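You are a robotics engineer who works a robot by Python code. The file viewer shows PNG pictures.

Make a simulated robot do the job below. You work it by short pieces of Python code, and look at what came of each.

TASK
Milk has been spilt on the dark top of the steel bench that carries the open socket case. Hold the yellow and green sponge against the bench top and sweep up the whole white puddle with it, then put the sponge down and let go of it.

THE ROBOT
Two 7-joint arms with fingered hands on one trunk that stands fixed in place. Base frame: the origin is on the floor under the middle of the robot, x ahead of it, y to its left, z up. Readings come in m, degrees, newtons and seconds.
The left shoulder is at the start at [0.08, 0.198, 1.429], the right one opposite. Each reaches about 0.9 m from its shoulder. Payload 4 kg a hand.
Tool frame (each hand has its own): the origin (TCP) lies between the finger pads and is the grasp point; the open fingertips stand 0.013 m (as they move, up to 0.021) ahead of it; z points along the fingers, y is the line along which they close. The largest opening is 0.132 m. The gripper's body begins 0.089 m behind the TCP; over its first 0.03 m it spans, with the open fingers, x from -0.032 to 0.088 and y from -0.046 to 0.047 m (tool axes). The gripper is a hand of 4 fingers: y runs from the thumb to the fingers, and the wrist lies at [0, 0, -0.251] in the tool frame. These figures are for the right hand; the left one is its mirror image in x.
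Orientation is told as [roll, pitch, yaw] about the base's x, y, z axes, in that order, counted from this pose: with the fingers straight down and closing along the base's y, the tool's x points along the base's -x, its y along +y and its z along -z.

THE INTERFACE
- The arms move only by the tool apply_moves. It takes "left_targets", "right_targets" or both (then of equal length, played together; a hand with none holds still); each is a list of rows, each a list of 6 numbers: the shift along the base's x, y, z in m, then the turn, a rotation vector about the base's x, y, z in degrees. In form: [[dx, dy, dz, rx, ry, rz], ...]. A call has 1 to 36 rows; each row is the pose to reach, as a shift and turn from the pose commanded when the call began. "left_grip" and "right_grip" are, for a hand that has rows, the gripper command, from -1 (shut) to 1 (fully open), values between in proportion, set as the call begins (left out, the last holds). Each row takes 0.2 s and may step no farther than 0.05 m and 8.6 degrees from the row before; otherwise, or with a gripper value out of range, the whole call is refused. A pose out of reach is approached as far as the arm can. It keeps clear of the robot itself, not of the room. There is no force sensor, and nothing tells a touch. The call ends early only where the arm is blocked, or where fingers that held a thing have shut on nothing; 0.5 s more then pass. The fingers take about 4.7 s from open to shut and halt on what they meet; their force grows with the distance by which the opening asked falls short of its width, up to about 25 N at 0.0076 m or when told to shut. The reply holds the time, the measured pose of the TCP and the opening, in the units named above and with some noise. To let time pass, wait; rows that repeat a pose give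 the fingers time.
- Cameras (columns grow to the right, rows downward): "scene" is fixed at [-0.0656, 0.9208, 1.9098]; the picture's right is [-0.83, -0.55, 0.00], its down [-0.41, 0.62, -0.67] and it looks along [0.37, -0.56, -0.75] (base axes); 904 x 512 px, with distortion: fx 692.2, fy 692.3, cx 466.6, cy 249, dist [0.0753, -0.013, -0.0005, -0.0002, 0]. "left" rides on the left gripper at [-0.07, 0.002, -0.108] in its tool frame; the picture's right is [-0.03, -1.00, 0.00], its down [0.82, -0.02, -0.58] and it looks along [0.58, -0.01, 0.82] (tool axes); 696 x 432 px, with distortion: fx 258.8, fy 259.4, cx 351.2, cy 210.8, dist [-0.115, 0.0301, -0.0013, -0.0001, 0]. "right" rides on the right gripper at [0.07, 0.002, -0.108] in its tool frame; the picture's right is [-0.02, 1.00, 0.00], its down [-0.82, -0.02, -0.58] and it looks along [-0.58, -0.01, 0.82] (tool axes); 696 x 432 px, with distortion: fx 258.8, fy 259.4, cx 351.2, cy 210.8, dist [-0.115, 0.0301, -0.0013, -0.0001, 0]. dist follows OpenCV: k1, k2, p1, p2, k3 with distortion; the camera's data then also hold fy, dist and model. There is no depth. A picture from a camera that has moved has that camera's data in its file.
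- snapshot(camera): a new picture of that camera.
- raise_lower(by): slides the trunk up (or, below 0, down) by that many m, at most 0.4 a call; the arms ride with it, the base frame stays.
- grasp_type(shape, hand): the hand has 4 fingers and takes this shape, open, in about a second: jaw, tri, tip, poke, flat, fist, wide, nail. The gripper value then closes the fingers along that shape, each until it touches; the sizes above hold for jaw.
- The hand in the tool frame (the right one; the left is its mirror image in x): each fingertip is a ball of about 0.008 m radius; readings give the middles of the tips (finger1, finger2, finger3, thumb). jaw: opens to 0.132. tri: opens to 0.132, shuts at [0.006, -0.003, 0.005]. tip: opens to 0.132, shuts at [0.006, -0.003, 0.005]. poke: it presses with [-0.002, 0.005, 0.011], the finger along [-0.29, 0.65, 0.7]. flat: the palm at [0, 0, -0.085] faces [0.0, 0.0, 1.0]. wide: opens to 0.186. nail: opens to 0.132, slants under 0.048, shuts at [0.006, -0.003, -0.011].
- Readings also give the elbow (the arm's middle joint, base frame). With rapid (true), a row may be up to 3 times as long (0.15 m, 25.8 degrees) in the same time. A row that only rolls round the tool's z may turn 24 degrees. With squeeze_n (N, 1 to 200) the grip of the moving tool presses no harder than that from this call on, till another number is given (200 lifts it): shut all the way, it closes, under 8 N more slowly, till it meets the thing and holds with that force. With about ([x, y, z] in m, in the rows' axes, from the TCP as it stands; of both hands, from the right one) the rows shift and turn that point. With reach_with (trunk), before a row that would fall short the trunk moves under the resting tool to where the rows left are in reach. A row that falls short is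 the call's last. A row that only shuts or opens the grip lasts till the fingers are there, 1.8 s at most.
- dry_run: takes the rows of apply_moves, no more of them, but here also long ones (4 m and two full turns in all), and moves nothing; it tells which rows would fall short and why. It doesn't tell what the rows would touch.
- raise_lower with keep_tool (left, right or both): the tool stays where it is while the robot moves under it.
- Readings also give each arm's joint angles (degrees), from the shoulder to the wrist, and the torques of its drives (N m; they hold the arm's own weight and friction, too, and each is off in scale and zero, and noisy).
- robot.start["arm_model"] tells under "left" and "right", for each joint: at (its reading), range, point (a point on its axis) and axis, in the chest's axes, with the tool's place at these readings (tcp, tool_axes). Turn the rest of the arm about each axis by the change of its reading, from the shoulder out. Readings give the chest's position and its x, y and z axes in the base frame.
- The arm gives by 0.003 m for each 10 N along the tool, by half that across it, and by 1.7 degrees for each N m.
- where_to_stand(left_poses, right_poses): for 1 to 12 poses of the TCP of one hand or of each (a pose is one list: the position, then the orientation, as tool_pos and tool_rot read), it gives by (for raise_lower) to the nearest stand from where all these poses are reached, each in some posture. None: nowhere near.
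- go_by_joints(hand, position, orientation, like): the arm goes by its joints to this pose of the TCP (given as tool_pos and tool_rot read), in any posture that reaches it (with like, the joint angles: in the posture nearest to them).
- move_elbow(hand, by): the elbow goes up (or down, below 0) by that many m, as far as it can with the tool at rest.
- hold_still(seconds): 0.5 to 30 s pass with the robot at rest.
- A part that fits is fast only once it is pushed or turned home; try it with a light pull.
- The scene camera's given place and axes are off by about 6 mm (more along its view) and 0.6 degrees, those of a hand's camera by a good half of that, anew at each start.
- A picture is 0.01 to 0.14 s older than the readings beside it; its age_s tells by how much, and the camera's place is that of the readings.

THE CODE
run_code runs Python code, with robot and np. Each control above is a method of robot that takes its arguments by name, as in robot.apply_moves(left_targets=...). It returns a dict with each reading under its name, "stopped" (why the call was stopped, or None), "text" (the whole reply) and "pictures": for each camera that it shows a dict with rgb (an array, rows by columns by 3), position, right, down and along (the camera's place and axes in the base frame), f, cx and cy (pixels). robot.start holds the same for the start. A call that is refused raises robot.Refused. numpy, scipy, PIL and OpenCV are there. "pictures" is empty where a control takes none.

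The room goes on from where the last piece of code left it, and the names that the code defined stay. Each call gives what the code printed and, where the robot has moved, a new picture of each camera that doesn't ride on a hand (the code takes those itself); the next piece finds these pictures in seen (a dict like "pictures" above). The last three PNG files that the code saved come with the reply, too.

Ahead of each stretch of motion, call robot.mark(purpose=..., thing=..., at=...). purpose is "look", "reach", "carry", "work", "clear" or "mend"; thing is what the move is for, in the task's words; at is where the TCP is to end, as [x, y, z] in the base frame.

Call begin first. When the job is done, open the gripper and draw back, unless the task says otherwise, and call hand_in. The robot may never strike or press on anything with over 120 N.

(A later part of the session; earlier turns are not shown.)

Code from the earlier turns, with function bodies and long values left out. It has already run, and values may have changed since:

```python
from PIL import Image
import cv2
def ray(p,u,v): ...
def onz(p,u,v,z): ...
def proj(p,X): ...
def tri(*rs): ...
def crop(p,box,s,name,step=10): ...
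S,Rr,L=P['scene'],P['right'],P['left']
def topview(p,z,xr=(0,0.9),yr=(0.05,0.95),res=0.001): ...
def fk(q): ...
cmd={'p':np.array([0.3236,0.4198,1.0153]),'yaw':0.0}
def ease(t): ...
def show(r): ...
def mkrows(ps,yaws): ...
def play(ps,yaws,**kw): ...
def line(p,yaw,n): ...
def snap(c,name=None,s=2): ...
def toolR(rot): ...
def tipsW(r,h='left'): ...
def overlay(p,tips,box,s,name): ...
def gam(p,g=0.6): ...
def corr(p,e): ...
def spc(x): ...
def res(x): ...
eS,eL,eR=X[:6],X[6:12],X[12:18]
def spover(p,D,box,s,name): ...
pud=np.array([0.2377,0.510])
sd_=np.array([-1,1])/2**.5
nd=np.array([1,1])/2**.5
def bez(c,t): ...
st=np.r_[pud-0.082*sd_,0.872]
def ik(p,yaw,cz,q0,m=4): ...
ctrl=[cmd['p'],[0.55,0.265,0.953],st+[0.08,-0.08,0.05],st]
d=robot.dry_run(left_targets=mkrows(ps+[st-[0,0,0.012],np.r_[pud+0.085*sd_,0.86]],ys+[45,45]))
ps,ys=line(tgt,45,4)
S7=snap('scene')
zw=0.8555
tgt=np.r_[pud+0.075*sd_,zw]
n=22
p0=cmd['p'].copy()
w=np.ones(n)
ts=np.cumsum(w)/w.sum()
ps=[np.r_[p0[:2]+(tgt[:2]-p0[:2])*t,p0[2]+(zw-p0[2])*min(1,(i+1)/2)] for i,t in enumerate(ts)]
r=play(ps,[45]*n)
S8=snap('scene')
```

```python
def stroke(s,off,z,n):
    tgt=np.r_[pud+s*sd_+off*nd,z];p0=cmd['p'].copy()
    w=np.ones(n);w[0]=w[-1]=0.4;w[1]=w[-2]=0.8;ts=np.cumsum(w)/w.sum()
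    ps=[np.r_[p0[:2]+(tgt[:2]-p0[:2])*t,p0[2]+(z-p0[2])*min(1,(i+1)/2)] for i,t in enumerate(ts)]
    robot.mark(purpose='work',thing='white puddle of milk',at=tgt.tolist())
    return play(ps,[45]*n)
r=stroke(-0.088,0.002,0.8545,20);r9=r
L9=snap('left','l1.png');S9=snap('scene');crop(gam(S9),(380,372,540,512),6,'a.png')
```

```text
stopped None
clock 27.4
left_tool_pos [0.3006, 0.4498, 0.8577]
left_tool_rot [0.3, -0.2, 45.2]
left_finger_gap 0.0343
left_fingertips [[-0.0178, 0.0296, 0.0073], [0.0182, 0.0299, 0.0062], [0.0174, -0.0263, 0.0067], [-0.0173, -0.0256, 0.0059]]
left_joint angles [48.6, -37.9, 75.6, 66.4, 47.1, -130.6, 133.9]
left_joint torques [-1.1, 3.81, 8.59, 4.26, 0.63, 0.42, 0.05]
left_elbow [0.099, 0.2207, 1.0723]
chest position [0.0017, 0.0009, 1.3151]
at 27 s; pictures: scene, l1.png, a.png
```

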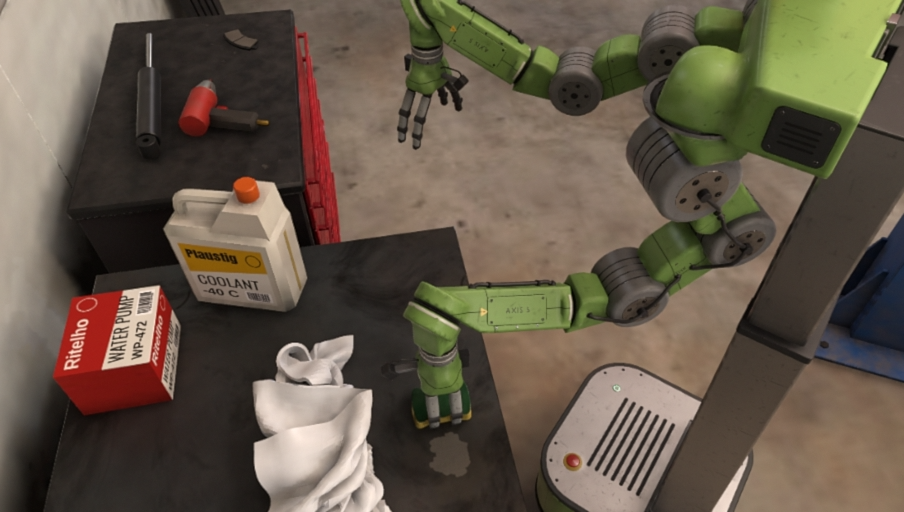

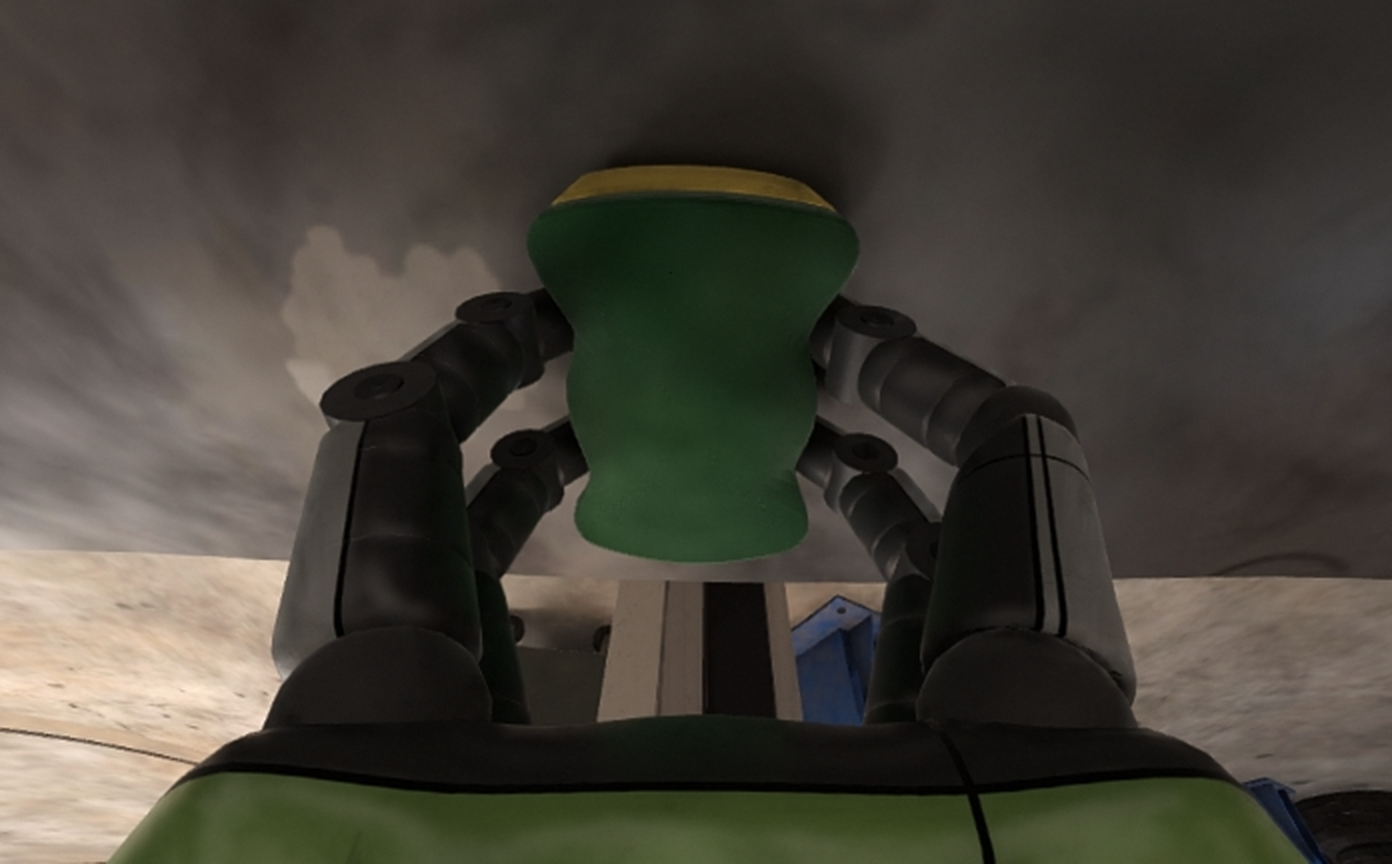

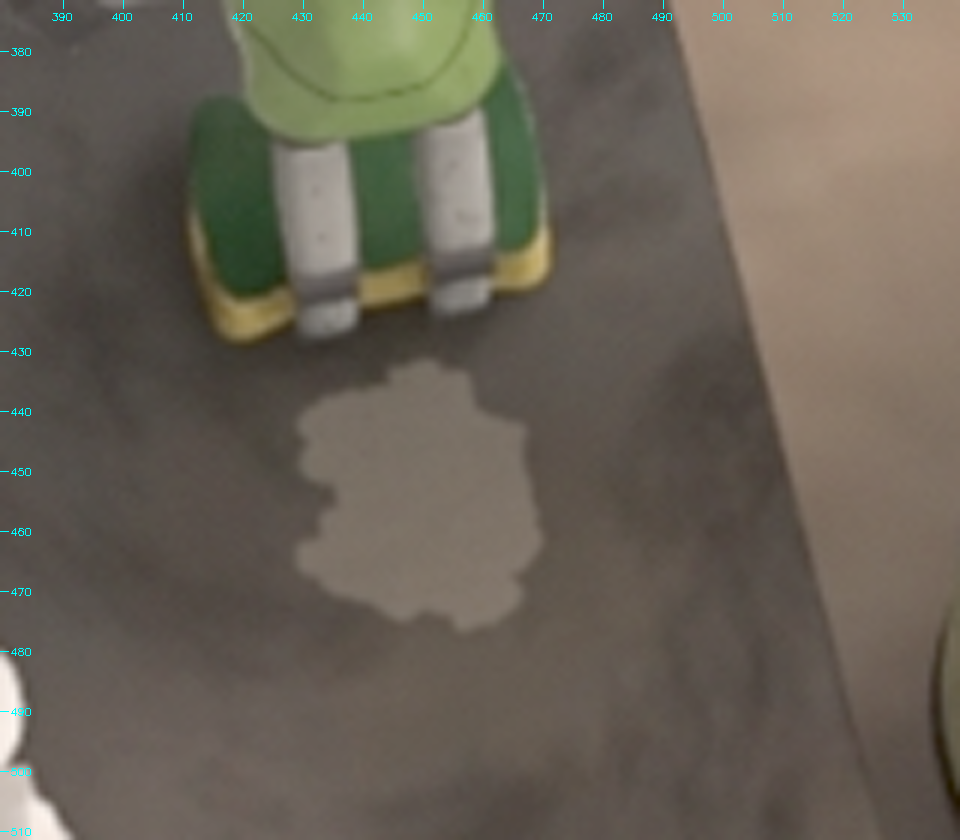

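```python
pm=cv2.erode(S['pm'].astype(np.uint8),np.ones((3,3)))>0
ring=(cv2.dilate(S['pm'].astype(np.uint8),np.ones((19,19)))>0)&~(cv2.dilate(S['pm'].astype(np.uint8),np.ones((11,11)))>0);ring[:436]=False
def contrast(p): return p['rgb'][pm].mean(0),p['rgb'][ring].mean(0)
print(contrast(S),contrast(S9))
def backforth(s1,s2,off,z,n):
    ps=[];p0=cmd['p'].copy()
    for s in (s1,s2):
        tgt=np.r_[pud+s*sd_+off*nd,z]
        w=np.ones(n);w[0]=w[-1]=0.4;w[1]=w[-2]=0.8;ts=np.cumsum(w)/w.sum()
        ps+=[np.r_[p0[:2]+(tgt[:2]-p0[:2])*t,p0[2]+(z-p0[2])*min(1,(i+1)/2)] for i,t in enumerate(ts)];p0=tgt
    robot.mark(purpose='work',thing='white puddle of milk',at=tgt.tolist())
    return play(ps,[45]*len(ps))
r=backforth(0.075,-0.088,0.002,0.8545,16);r10=r
L10=snap('left','l1.png');S10=snap('scene');crop(gam(S10),(380,372,540,512),6,'a.png');print(contrast(S10))
```

```text
(array([186.7634, 171.1138, 159.0307]), array([50.9504, 43.0752, 36.8632])) (array([76.1149, 65.7304, 55.5836]), array([46.5641, 39.4513, 33.1214]))
stopped None
clock 34.2
left_tool_pos [0.3026, 0.4496, 0.8571]
left_tool_rot [0.4, -0.2, 45.2]
left_finger_gap 0.0343
left_fingertips [[-0.0178, 0.0296, 0.0073], [0.0182, 0.0299, 0.0062], [0.0174, -0.0263, 0.0067], [-0.0173, -0.0256, 0.0059]]
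left_joint angles [48.6, -37.1, 73.8, 67.6, 47.4, -131.1, 134.2]
left_joint torques [-0.97, 4.03, 7.85, 4.47, 0.72, 0.26, 0.1]
left_elbow [0.0984, 0.2172, 1.0718]
chest position [0.003, 0.0015, 1.3166]
(array([58.4414, 50.1388, 42.4152]), array([46.5795, 39.4615, 33.0359]))
at 34 s; pictures: scene, l1.png, a.png
```

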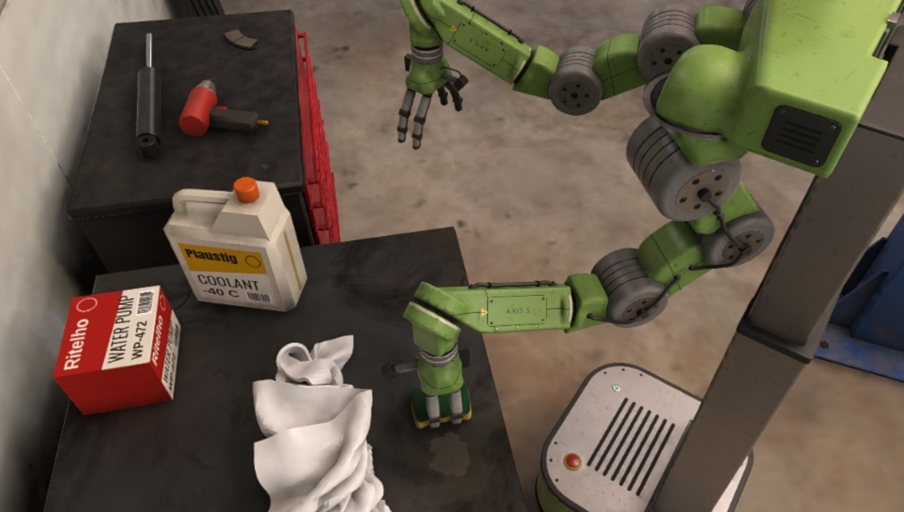

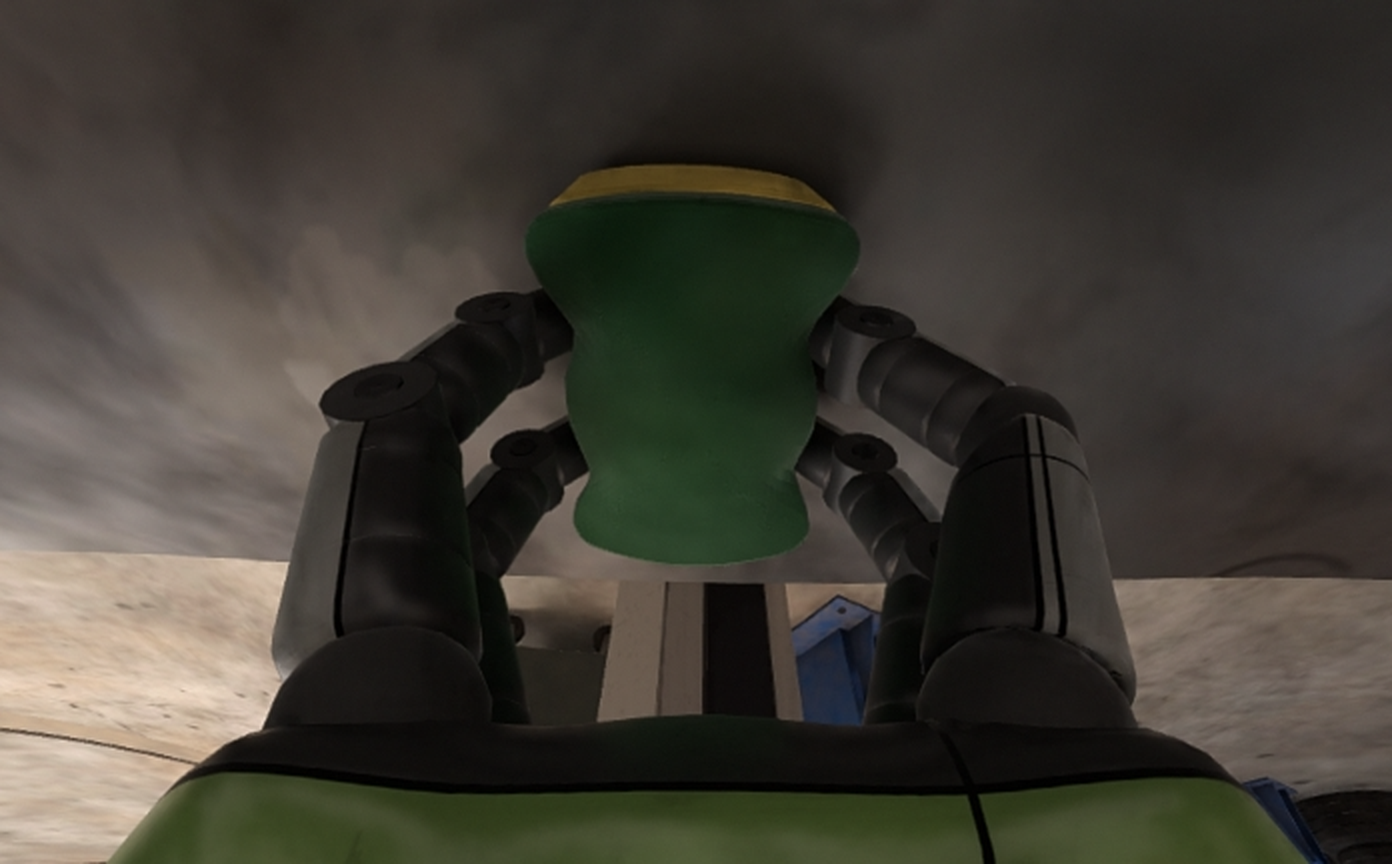

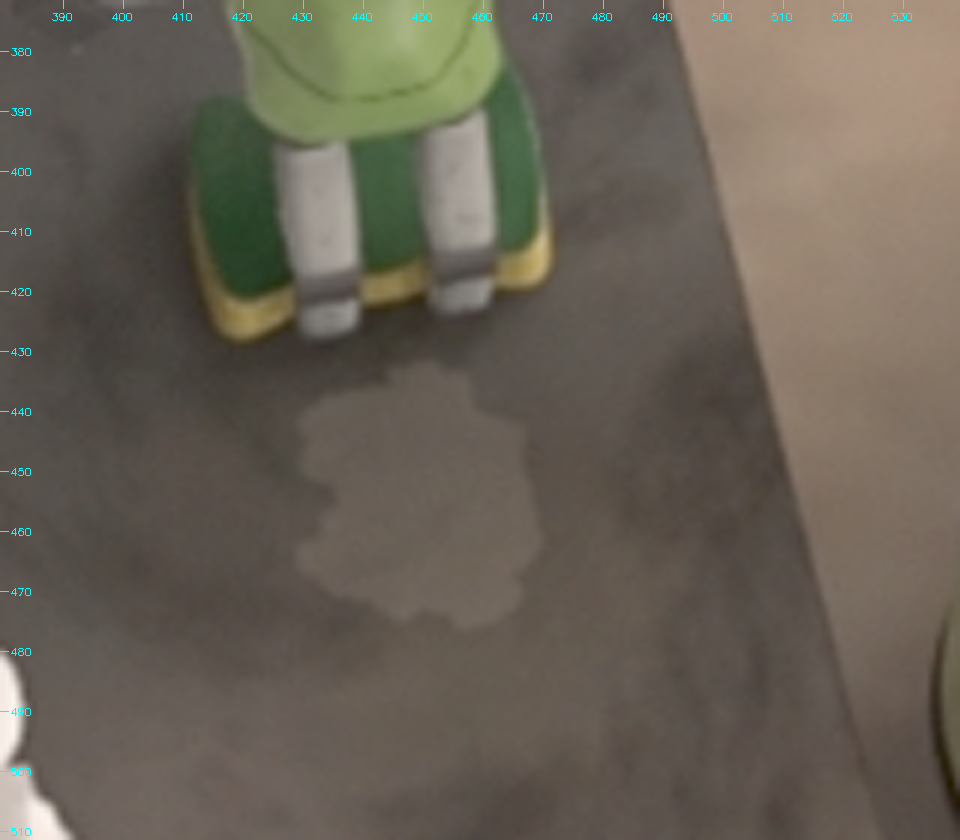

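```python
r=backforth(0.075,-0.088,0.002,0.8545,16);r11=r
L11=snap('left','l1.png');S11=snap('scene');crop(gam(S11),(380,372,540,512),6,'a.png');print(contrast(S11))
```

```text
stopped None
clock 40.9
left_tool_pos [0.3016, 0.4495, 0.8589]
left_tool_rot [0.4, -0.1, 45.2]
left_finger_gap 0.0343
left_fingertips [[-0.0178, 0.0296, 0.0073], [0.0182, 0.0299, 0.0062], [0.0174, -0.0263, 0.0067], [-0.0173, -0.0256, 0.0059]]
left_joint angles [48.6, -37.0, 74.0, 67.5, 47.6, -131.5, 134.4]
left_joint torques [-1.75, 3.53, 8.44, 4.15, 0.7, 0.4, 0.07]
left_elbow [0.0977, 0.2198, 1.0689]
chest position [0.0029, 0.0011, 1.3152]
(array([48.7793, 41.8828, 35.4118]), array([46.6068, 39.3402, 33.0496]))
at 41 s; pictures: scene, l1.png, a.png
```

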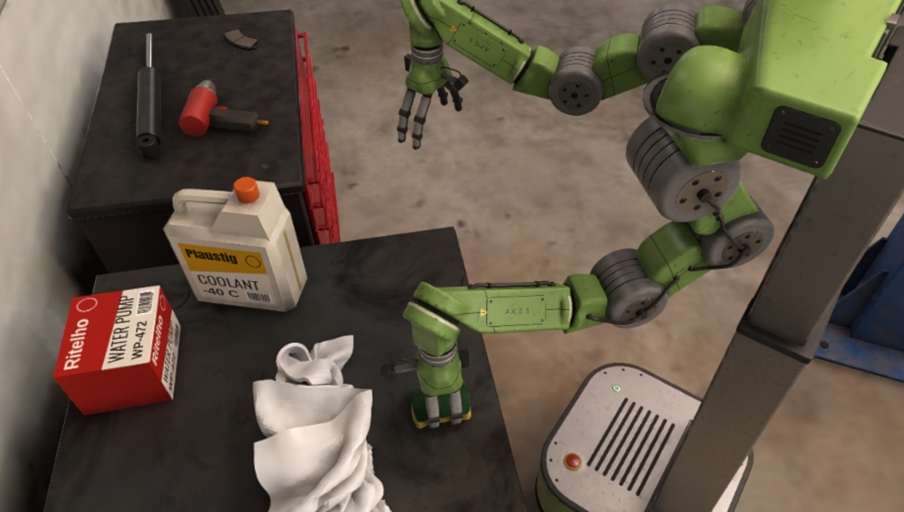

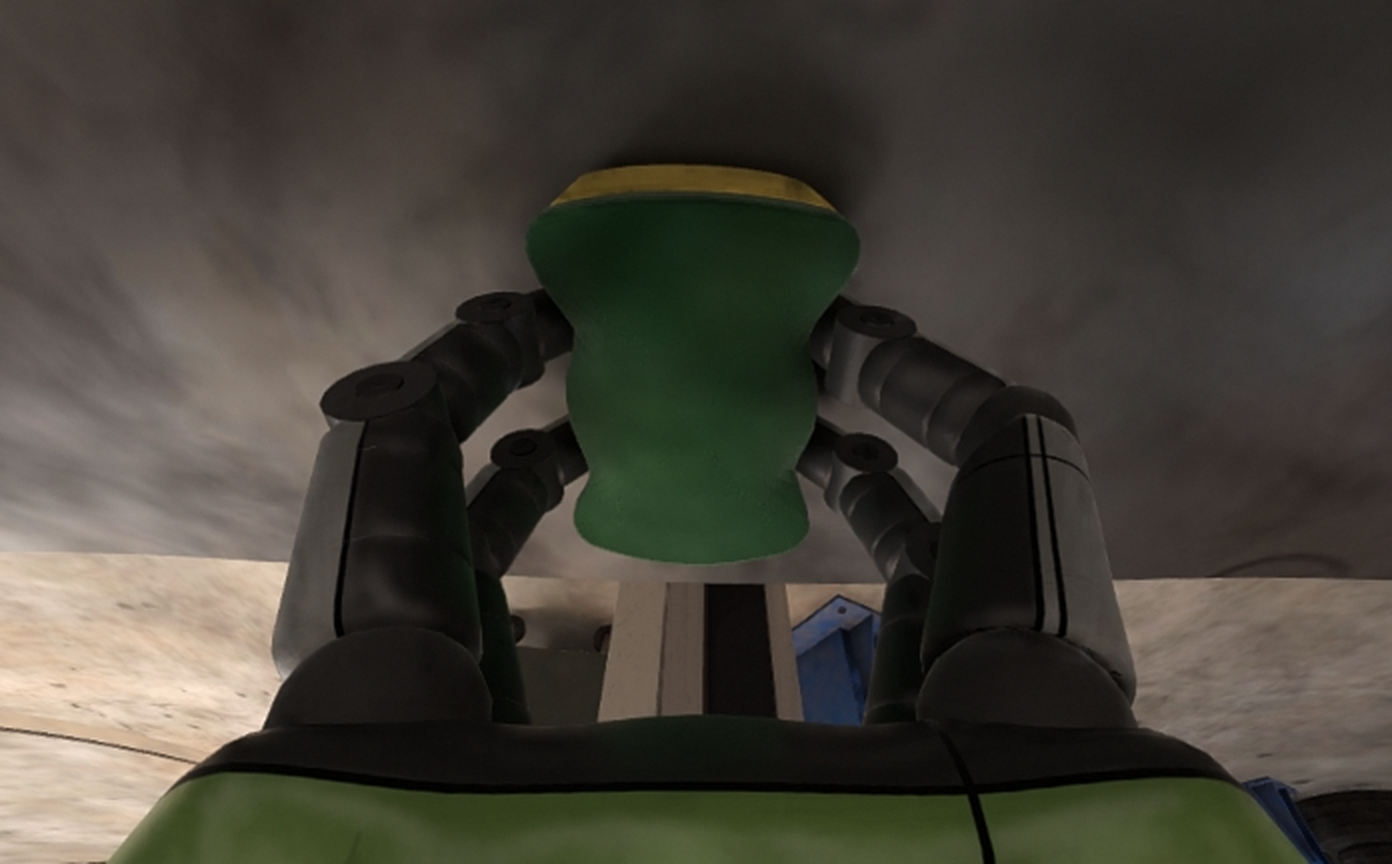

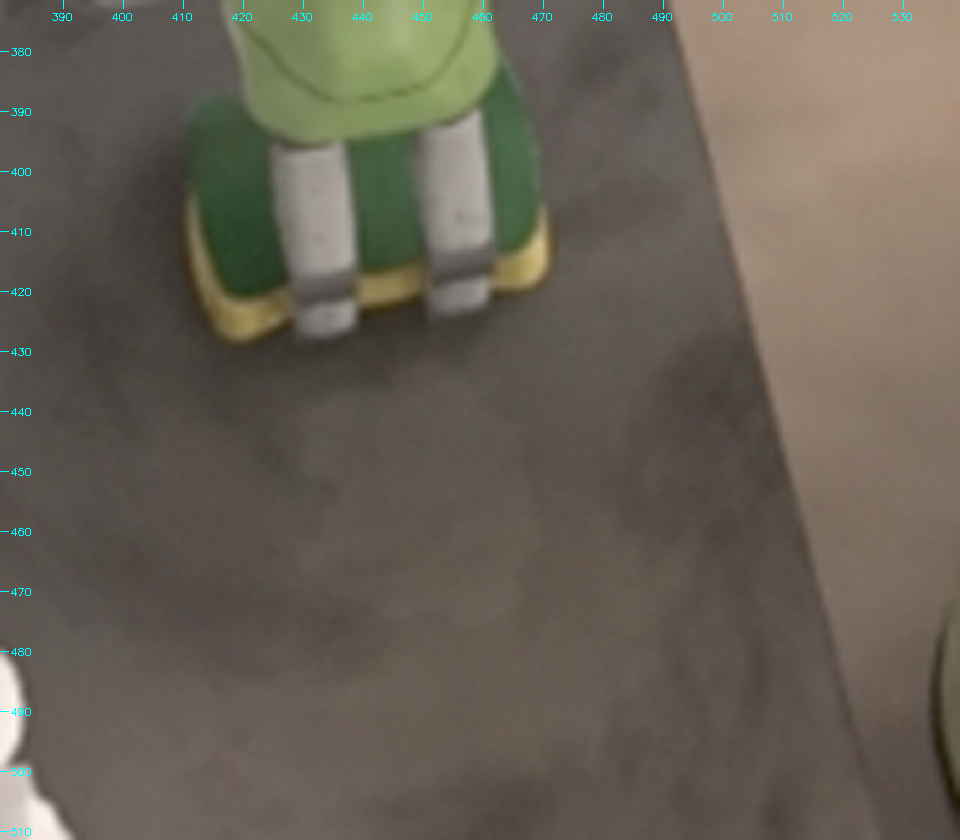

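```python
r=backforth(0.075,-0.088,0.002,0.8545,16);r12=r
L12=snap('left','l1.png');S12=snap('scene');print(contrast(S12))
def enh(p):
    a=p['rgb'][400:512,400:520].astype(float);return cv2.resize(np.clip((a-20)*6,0,255).astype(np.uint8),None,fx=6,fy=6,interpolation=cv2.INTER_CUBIC)
Image.fromarray(np.hstack([enh(S11),enh(S12)])).save('a.png')
```

```text
stopped None
clock 47.6
left_tool_pos [0.3014, 0.4488, 0.8586]
left_tool_rot [0.4, -0.1, 45.2]
left_finger_gap 0.0344
left_fingertips [[-0.0178, 0.0296, 0.0073], [0.0182, 0.0299, 0.0062], [0.0174, -0.0263, 0.0067], [-0.0173, -0.0256, 0.0059]]
left_joint angles [48.5, -37.4, 74.4, 67.3, 47.4, -131.2, 134.3]
left_joint torques [-1.33, 3.66, 8.43, 4.73, 0.59, 0.38, 0.06]
left_elbow [0.0963, 0.2189, 1.0697]
chest position [0.0019, 0.0009, 1.3169]
(array([44.3197, 38.0046, 32.2298]), array([46.5692, 39.4137, 33.0769]))
at 48 s; pictures: scene, l1.png, a.png
```

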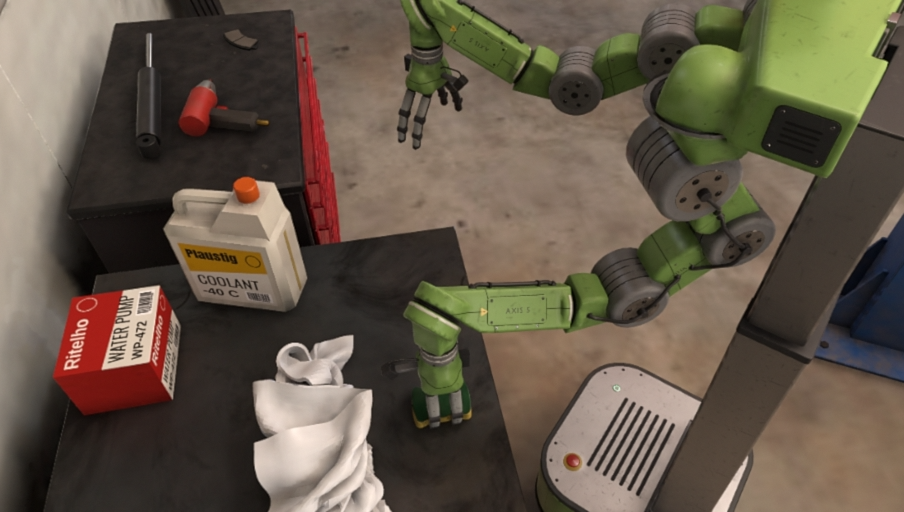

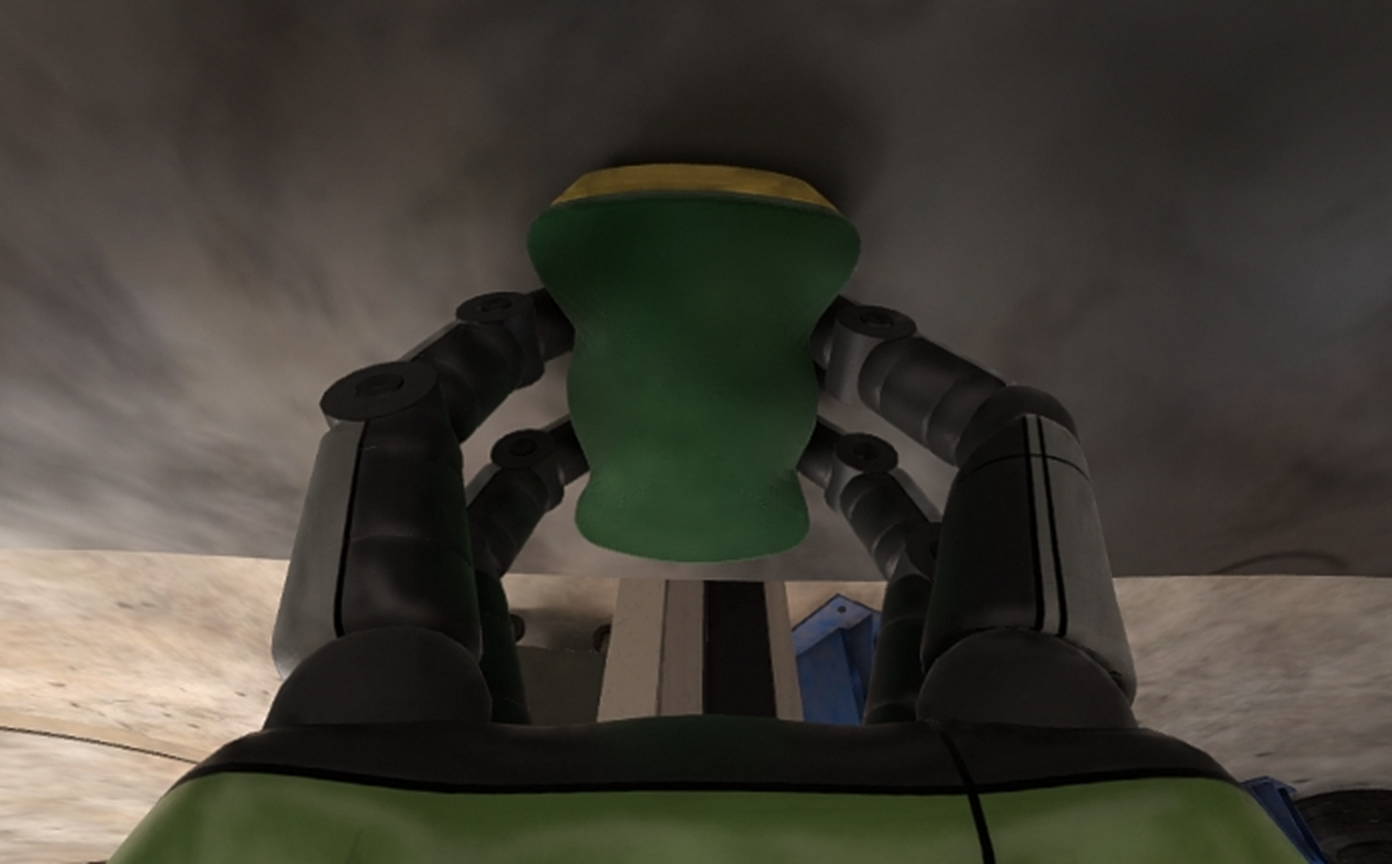

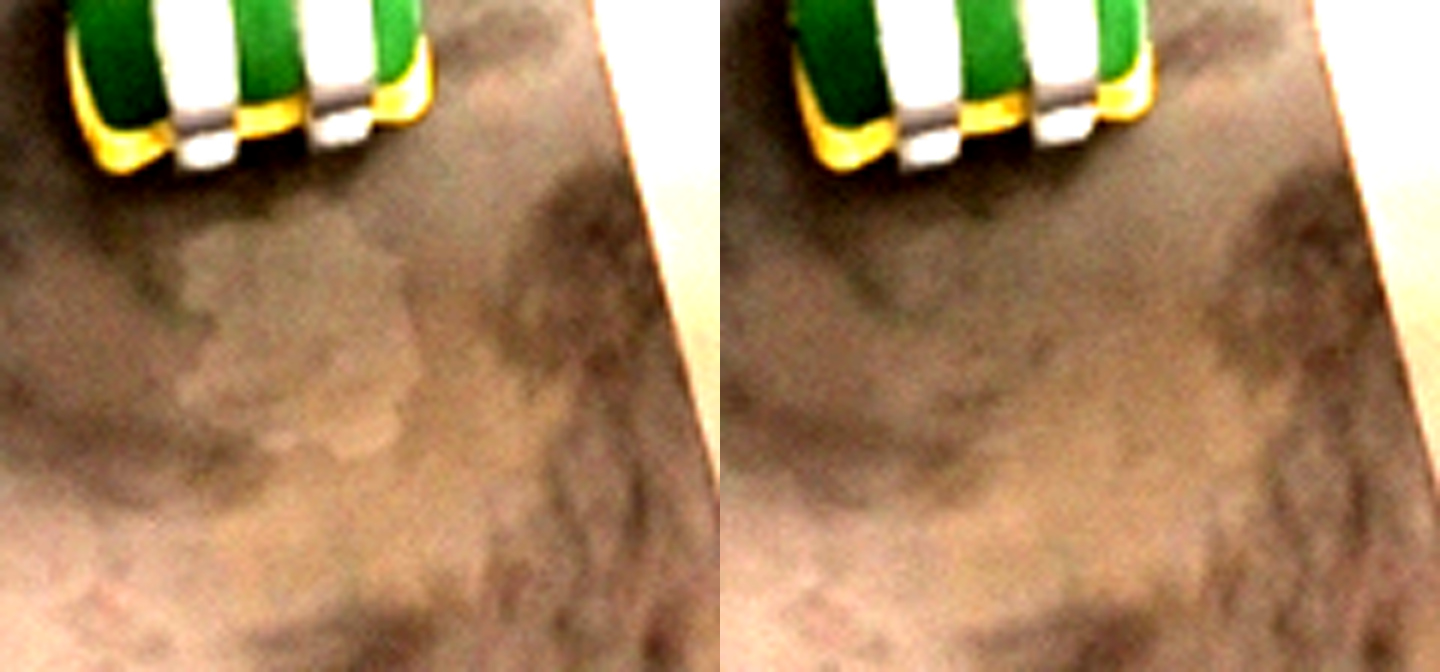

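```python
tgt=np.array([0.395,0.365,0.862]);n=9
ctrl=[cmd['p'],cmd['p']+[0,0,0.05],tgt+[0,0,0.04],tgt]
ps=[bez(ctrl,0.6*ease((i+1)/n)+0.4*(i+1)/n) for i in range(n)]
d=robot.dry_run(left_targets=mkrows(ps+[tgt+[0,0,0.10]],[45]*(n+1)));print(d['text'])
if 'fall short' not in robot.dry_run(left_targets=mkrows(ps,[45]*n))['text']:
    robot.mark(purpose='carry',thing='yellow and green sponge',at=tgt.tolist())
    r=play(ps,[45]*n)
    L13=snap('left','l1.png');S13=snap('scene');crop(gam(S13),(360,300,540,512),5,'a.png')
```

```text
every row is in reach
left fingertips at the last pose, as now bent (base frame): [[0.388, 0.398, 0.956], [0.362, 0.372, 0.957], [0.402, 0.333, 0.957], [0.427, 0.358, 0.957]]
stopped None
clock 49.8
left_tool_pos [0.3956, 0.3644, 0.8633]
left_tool_rot [0.3, 0.0, 45.1]
left_finger_gap 0.0341
left_fingertips [[-0.0178, 0.0296, 0.0073], [0.0182, 0.0299, 0.0062], [0.0176, -0.0268, 0.0068], [-0.0173, -0.0256, 0.0059]]
left_joint angles [27.7, -33.9, 78.6, 58.7, 46.8, -129.9, 154.2]
left_joint torques [-0.17, 5.92, 11.14, 6.41, 0.01, 0.08, 0.02]
left_elbow [0.1223, 0.2226, 1.0815]
chest position [0.0024, 0.0008, 1.3151]
at 50 s; pictures: scene, l1.png, a.png
```

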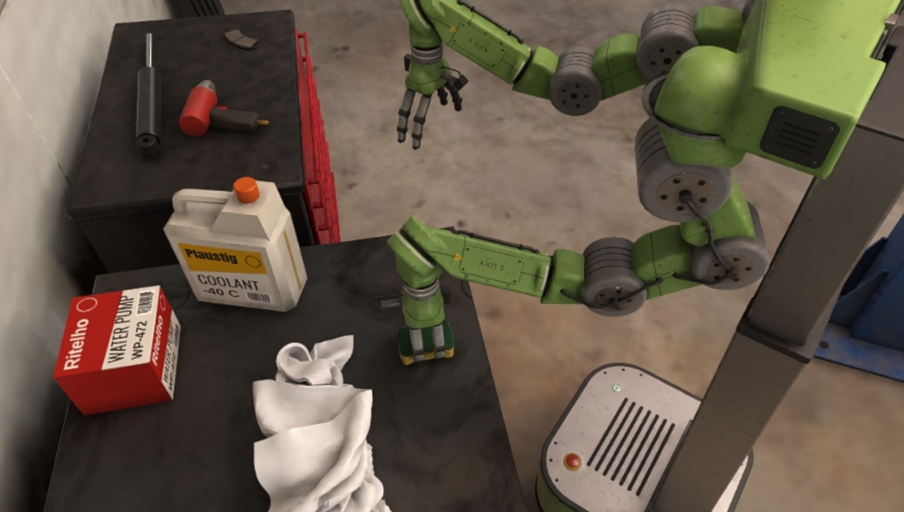

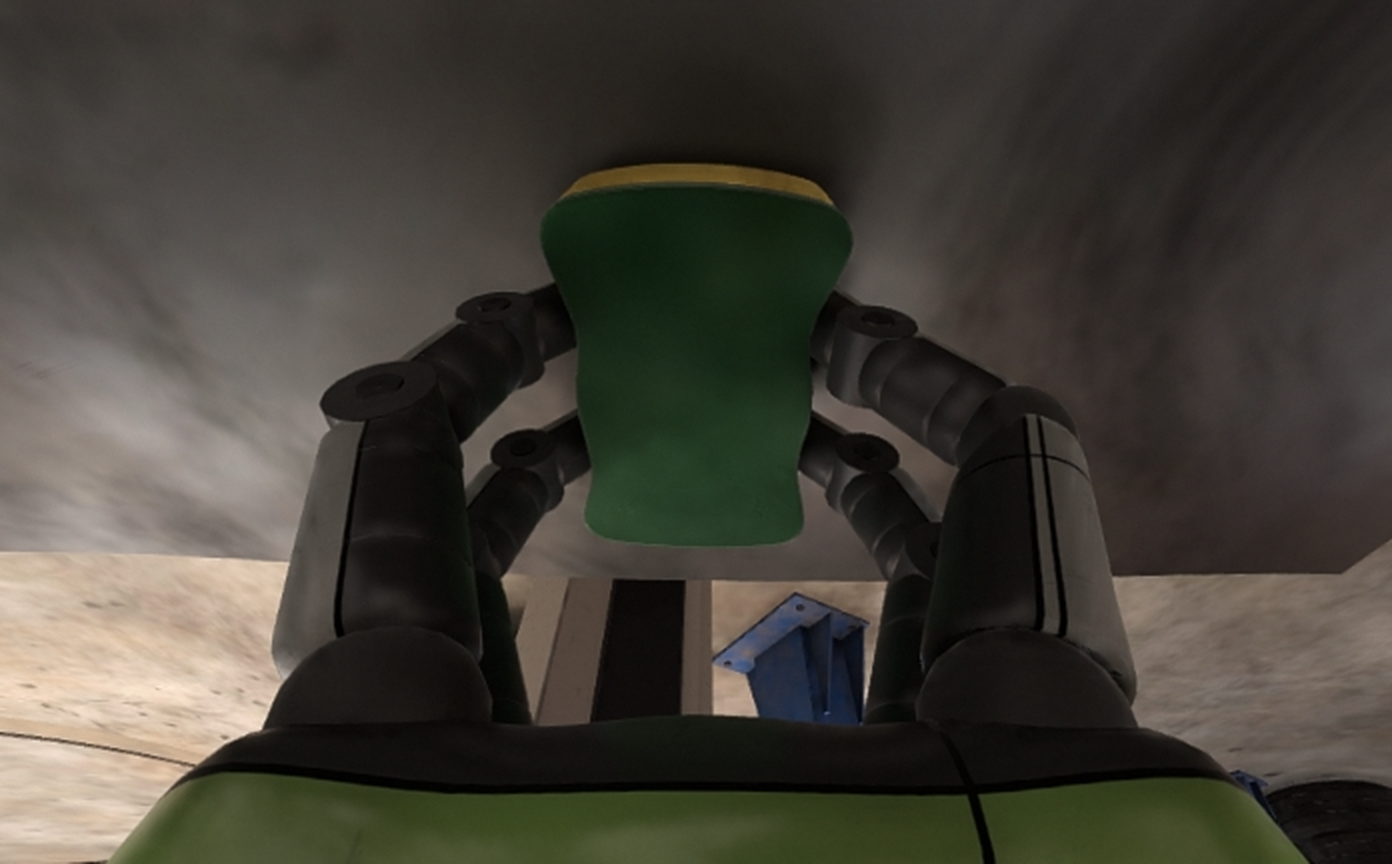

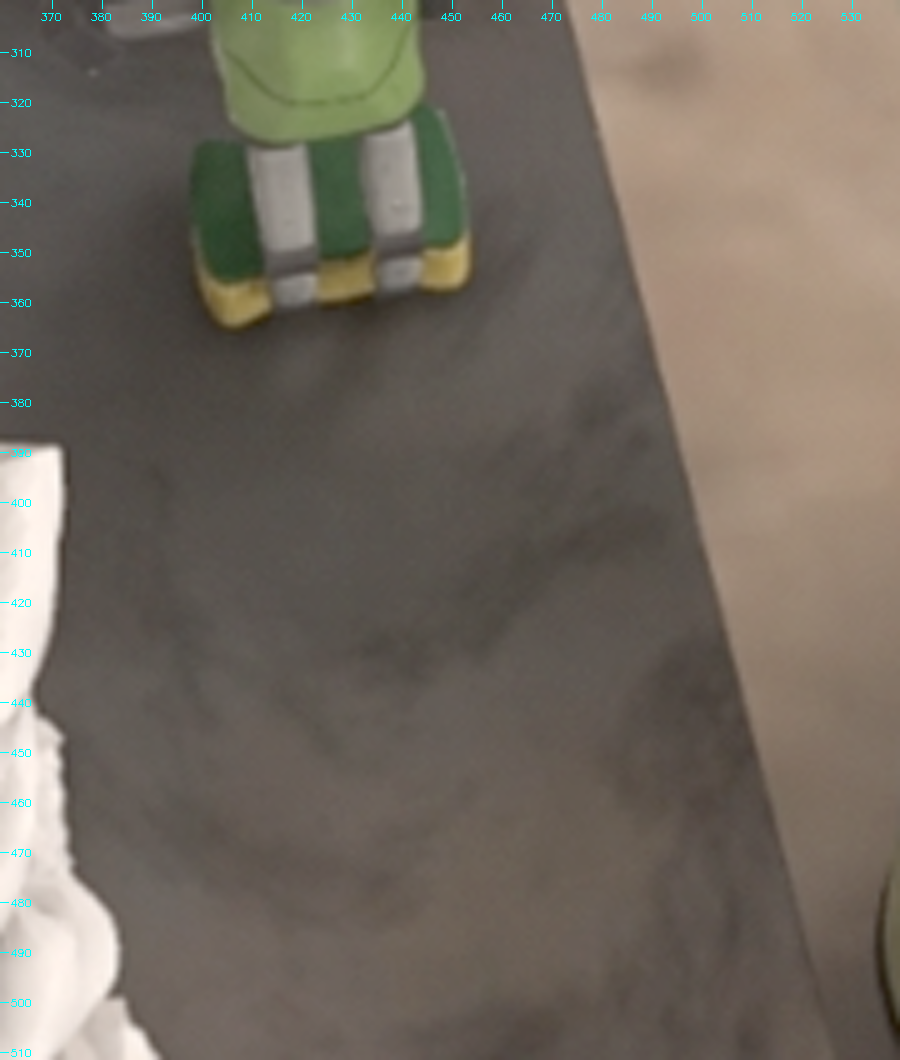

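```python
tgt=cmd['p']+[0,0,0.10]
robot.mark(purpose='clear',thing='yellow and green sponge',at=tgt.tolist())
r=play([cmd['p']],[45],left_grip=0.8)
if r['left_finger_gap']>0.07:
    ps,ys=line(tgt,45,6)
    r=play(ps,ys)
L14=snap('left','l1.png');S14=snap('scene')
df=np.abs(S14['rgb'].astype(int)-S['rgb']).max(2)
Image.fromarray(np.clip(df*5,0,255).astype(np.uint8)).save('a.png')
Image.fromarray(np.hstack([topview(gam(corr(p,eL)),0.8405,(0.05,0.45),(0.33,0.73),0.0006) for p in (L,L14)])).save('b.png')
```

```text
stopped None
clock 51.1
left_tool_pos [0.3967, 0.3645, 0.8638]
left_tool_rot [0.1, 0.0, 45.1]
left_finger_gap 0.1181
left_fingertips [[-0.0178, 0.0662, 0.0056], [0.0177, 0.0668, 0.0054], [0.0177, -0.0673, 0.0046], [-0.0189, -0.0682, 0.0053]]
left_joint angles [27.8, -33.8, 78.4, 58.8, 46.7, -129.7, 154.0]
left_joint torques [-0.32, 6.7, 11.15, 6.31, -0.09, -0.04, 0.06]
left_elbow [0.1223, 0.2226, 1.0815]
chest position [0.0025, 0.0008, 1.3151]
stopped None
clock 52.8
left_tool_pos [0.3927, 0.3648, 0.9626]
left_tool_rot [0.1, 0.0, 45.1]
left_finger_gap 0.118
left_fingertips [[-0.0178, 0.0662, 0.0056], [0.0177, 0.0668, 0.0054], [0.0177, -0.0673, 0.0046], [-0.0189, -0.0682, 0.0053]]
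left_joint angles [27.9, -36.9, 93.9, 57.3, 63.2, -151.8, 170.5]
left_joint torques [-0.04, 7.24, 11.41, 5.78, 0.03, -0.11, 0.12]
left_elbow [0.1326, 0.225, 1.1231]
chest position [0.0043, 0.0009, 1.3186]
at 53 s; pictures: scene, l1.png, a.png, b.png
```

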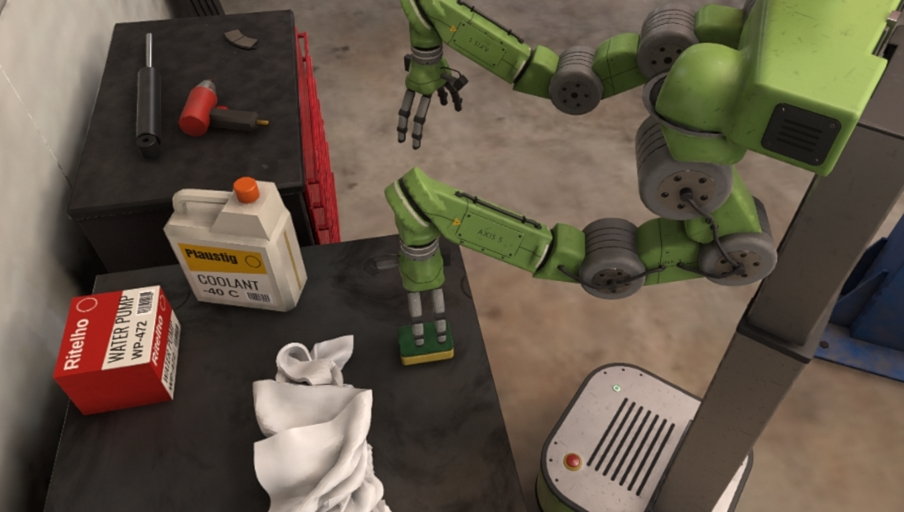

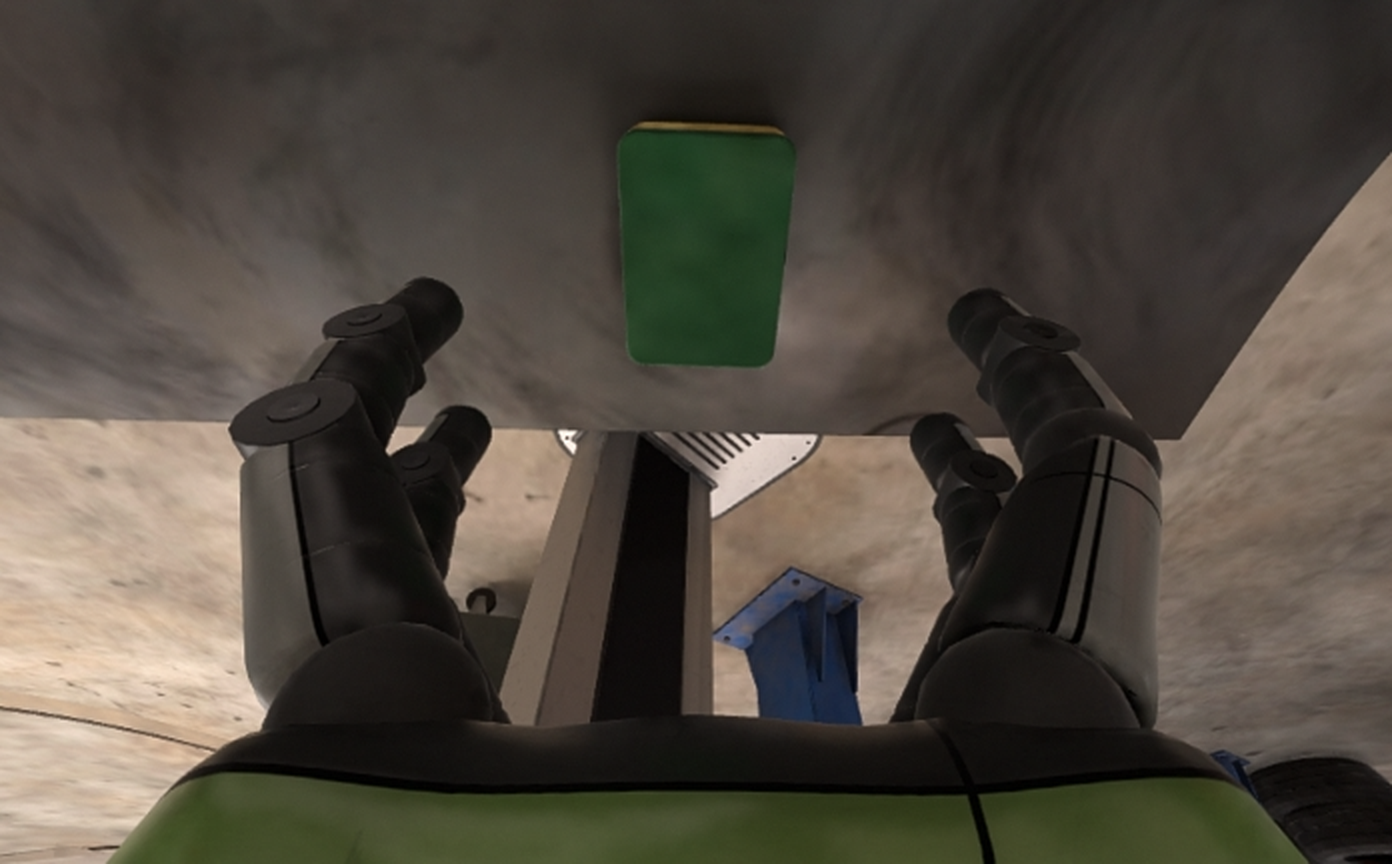

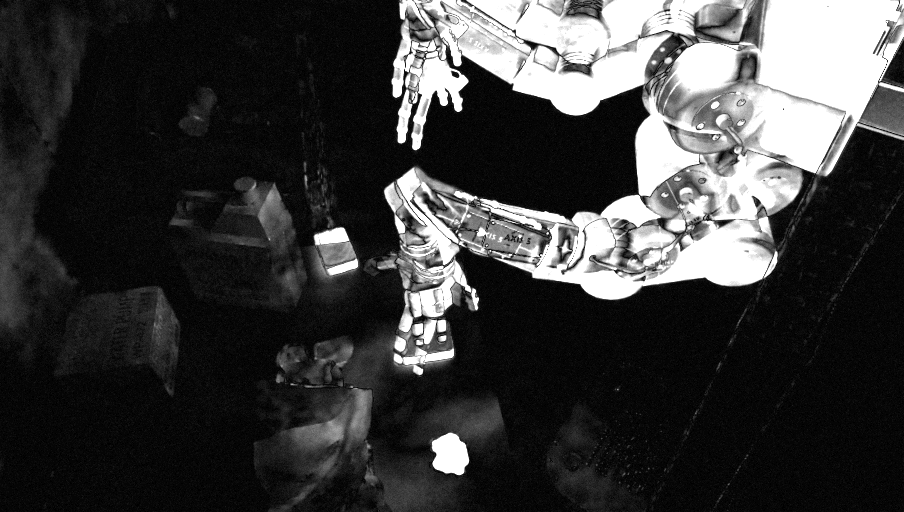

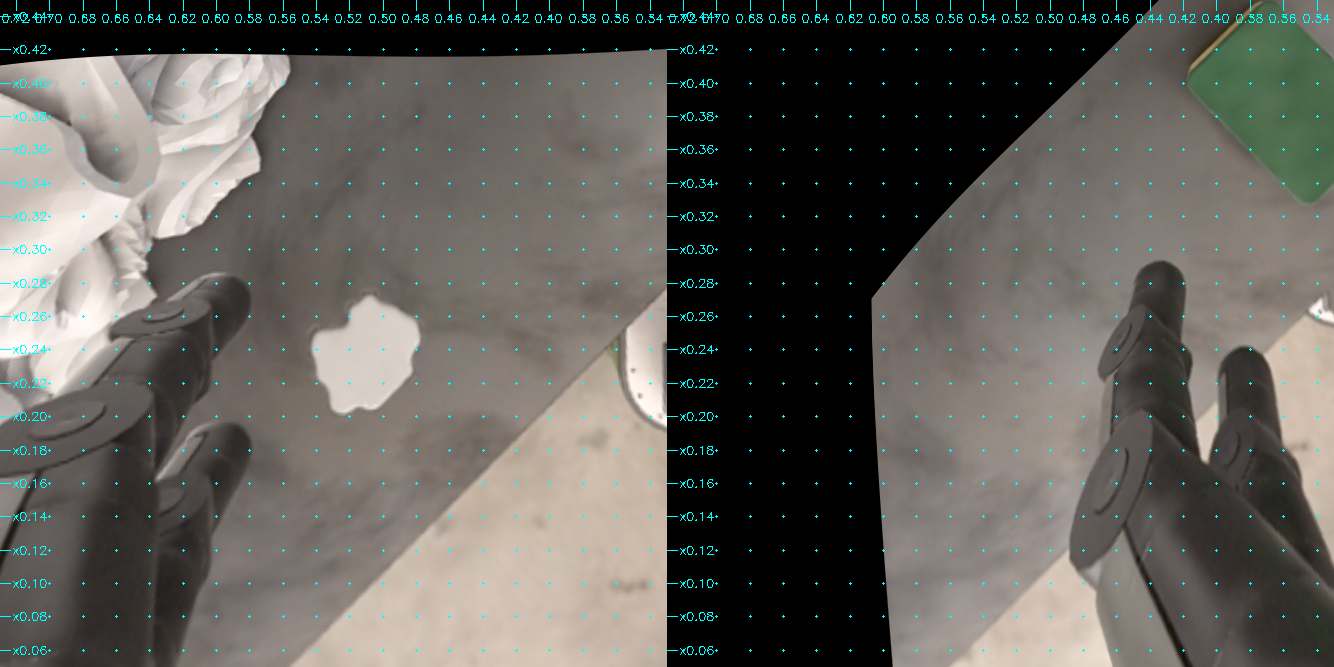

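Request:
hand_in()

```text
Handed in.
```

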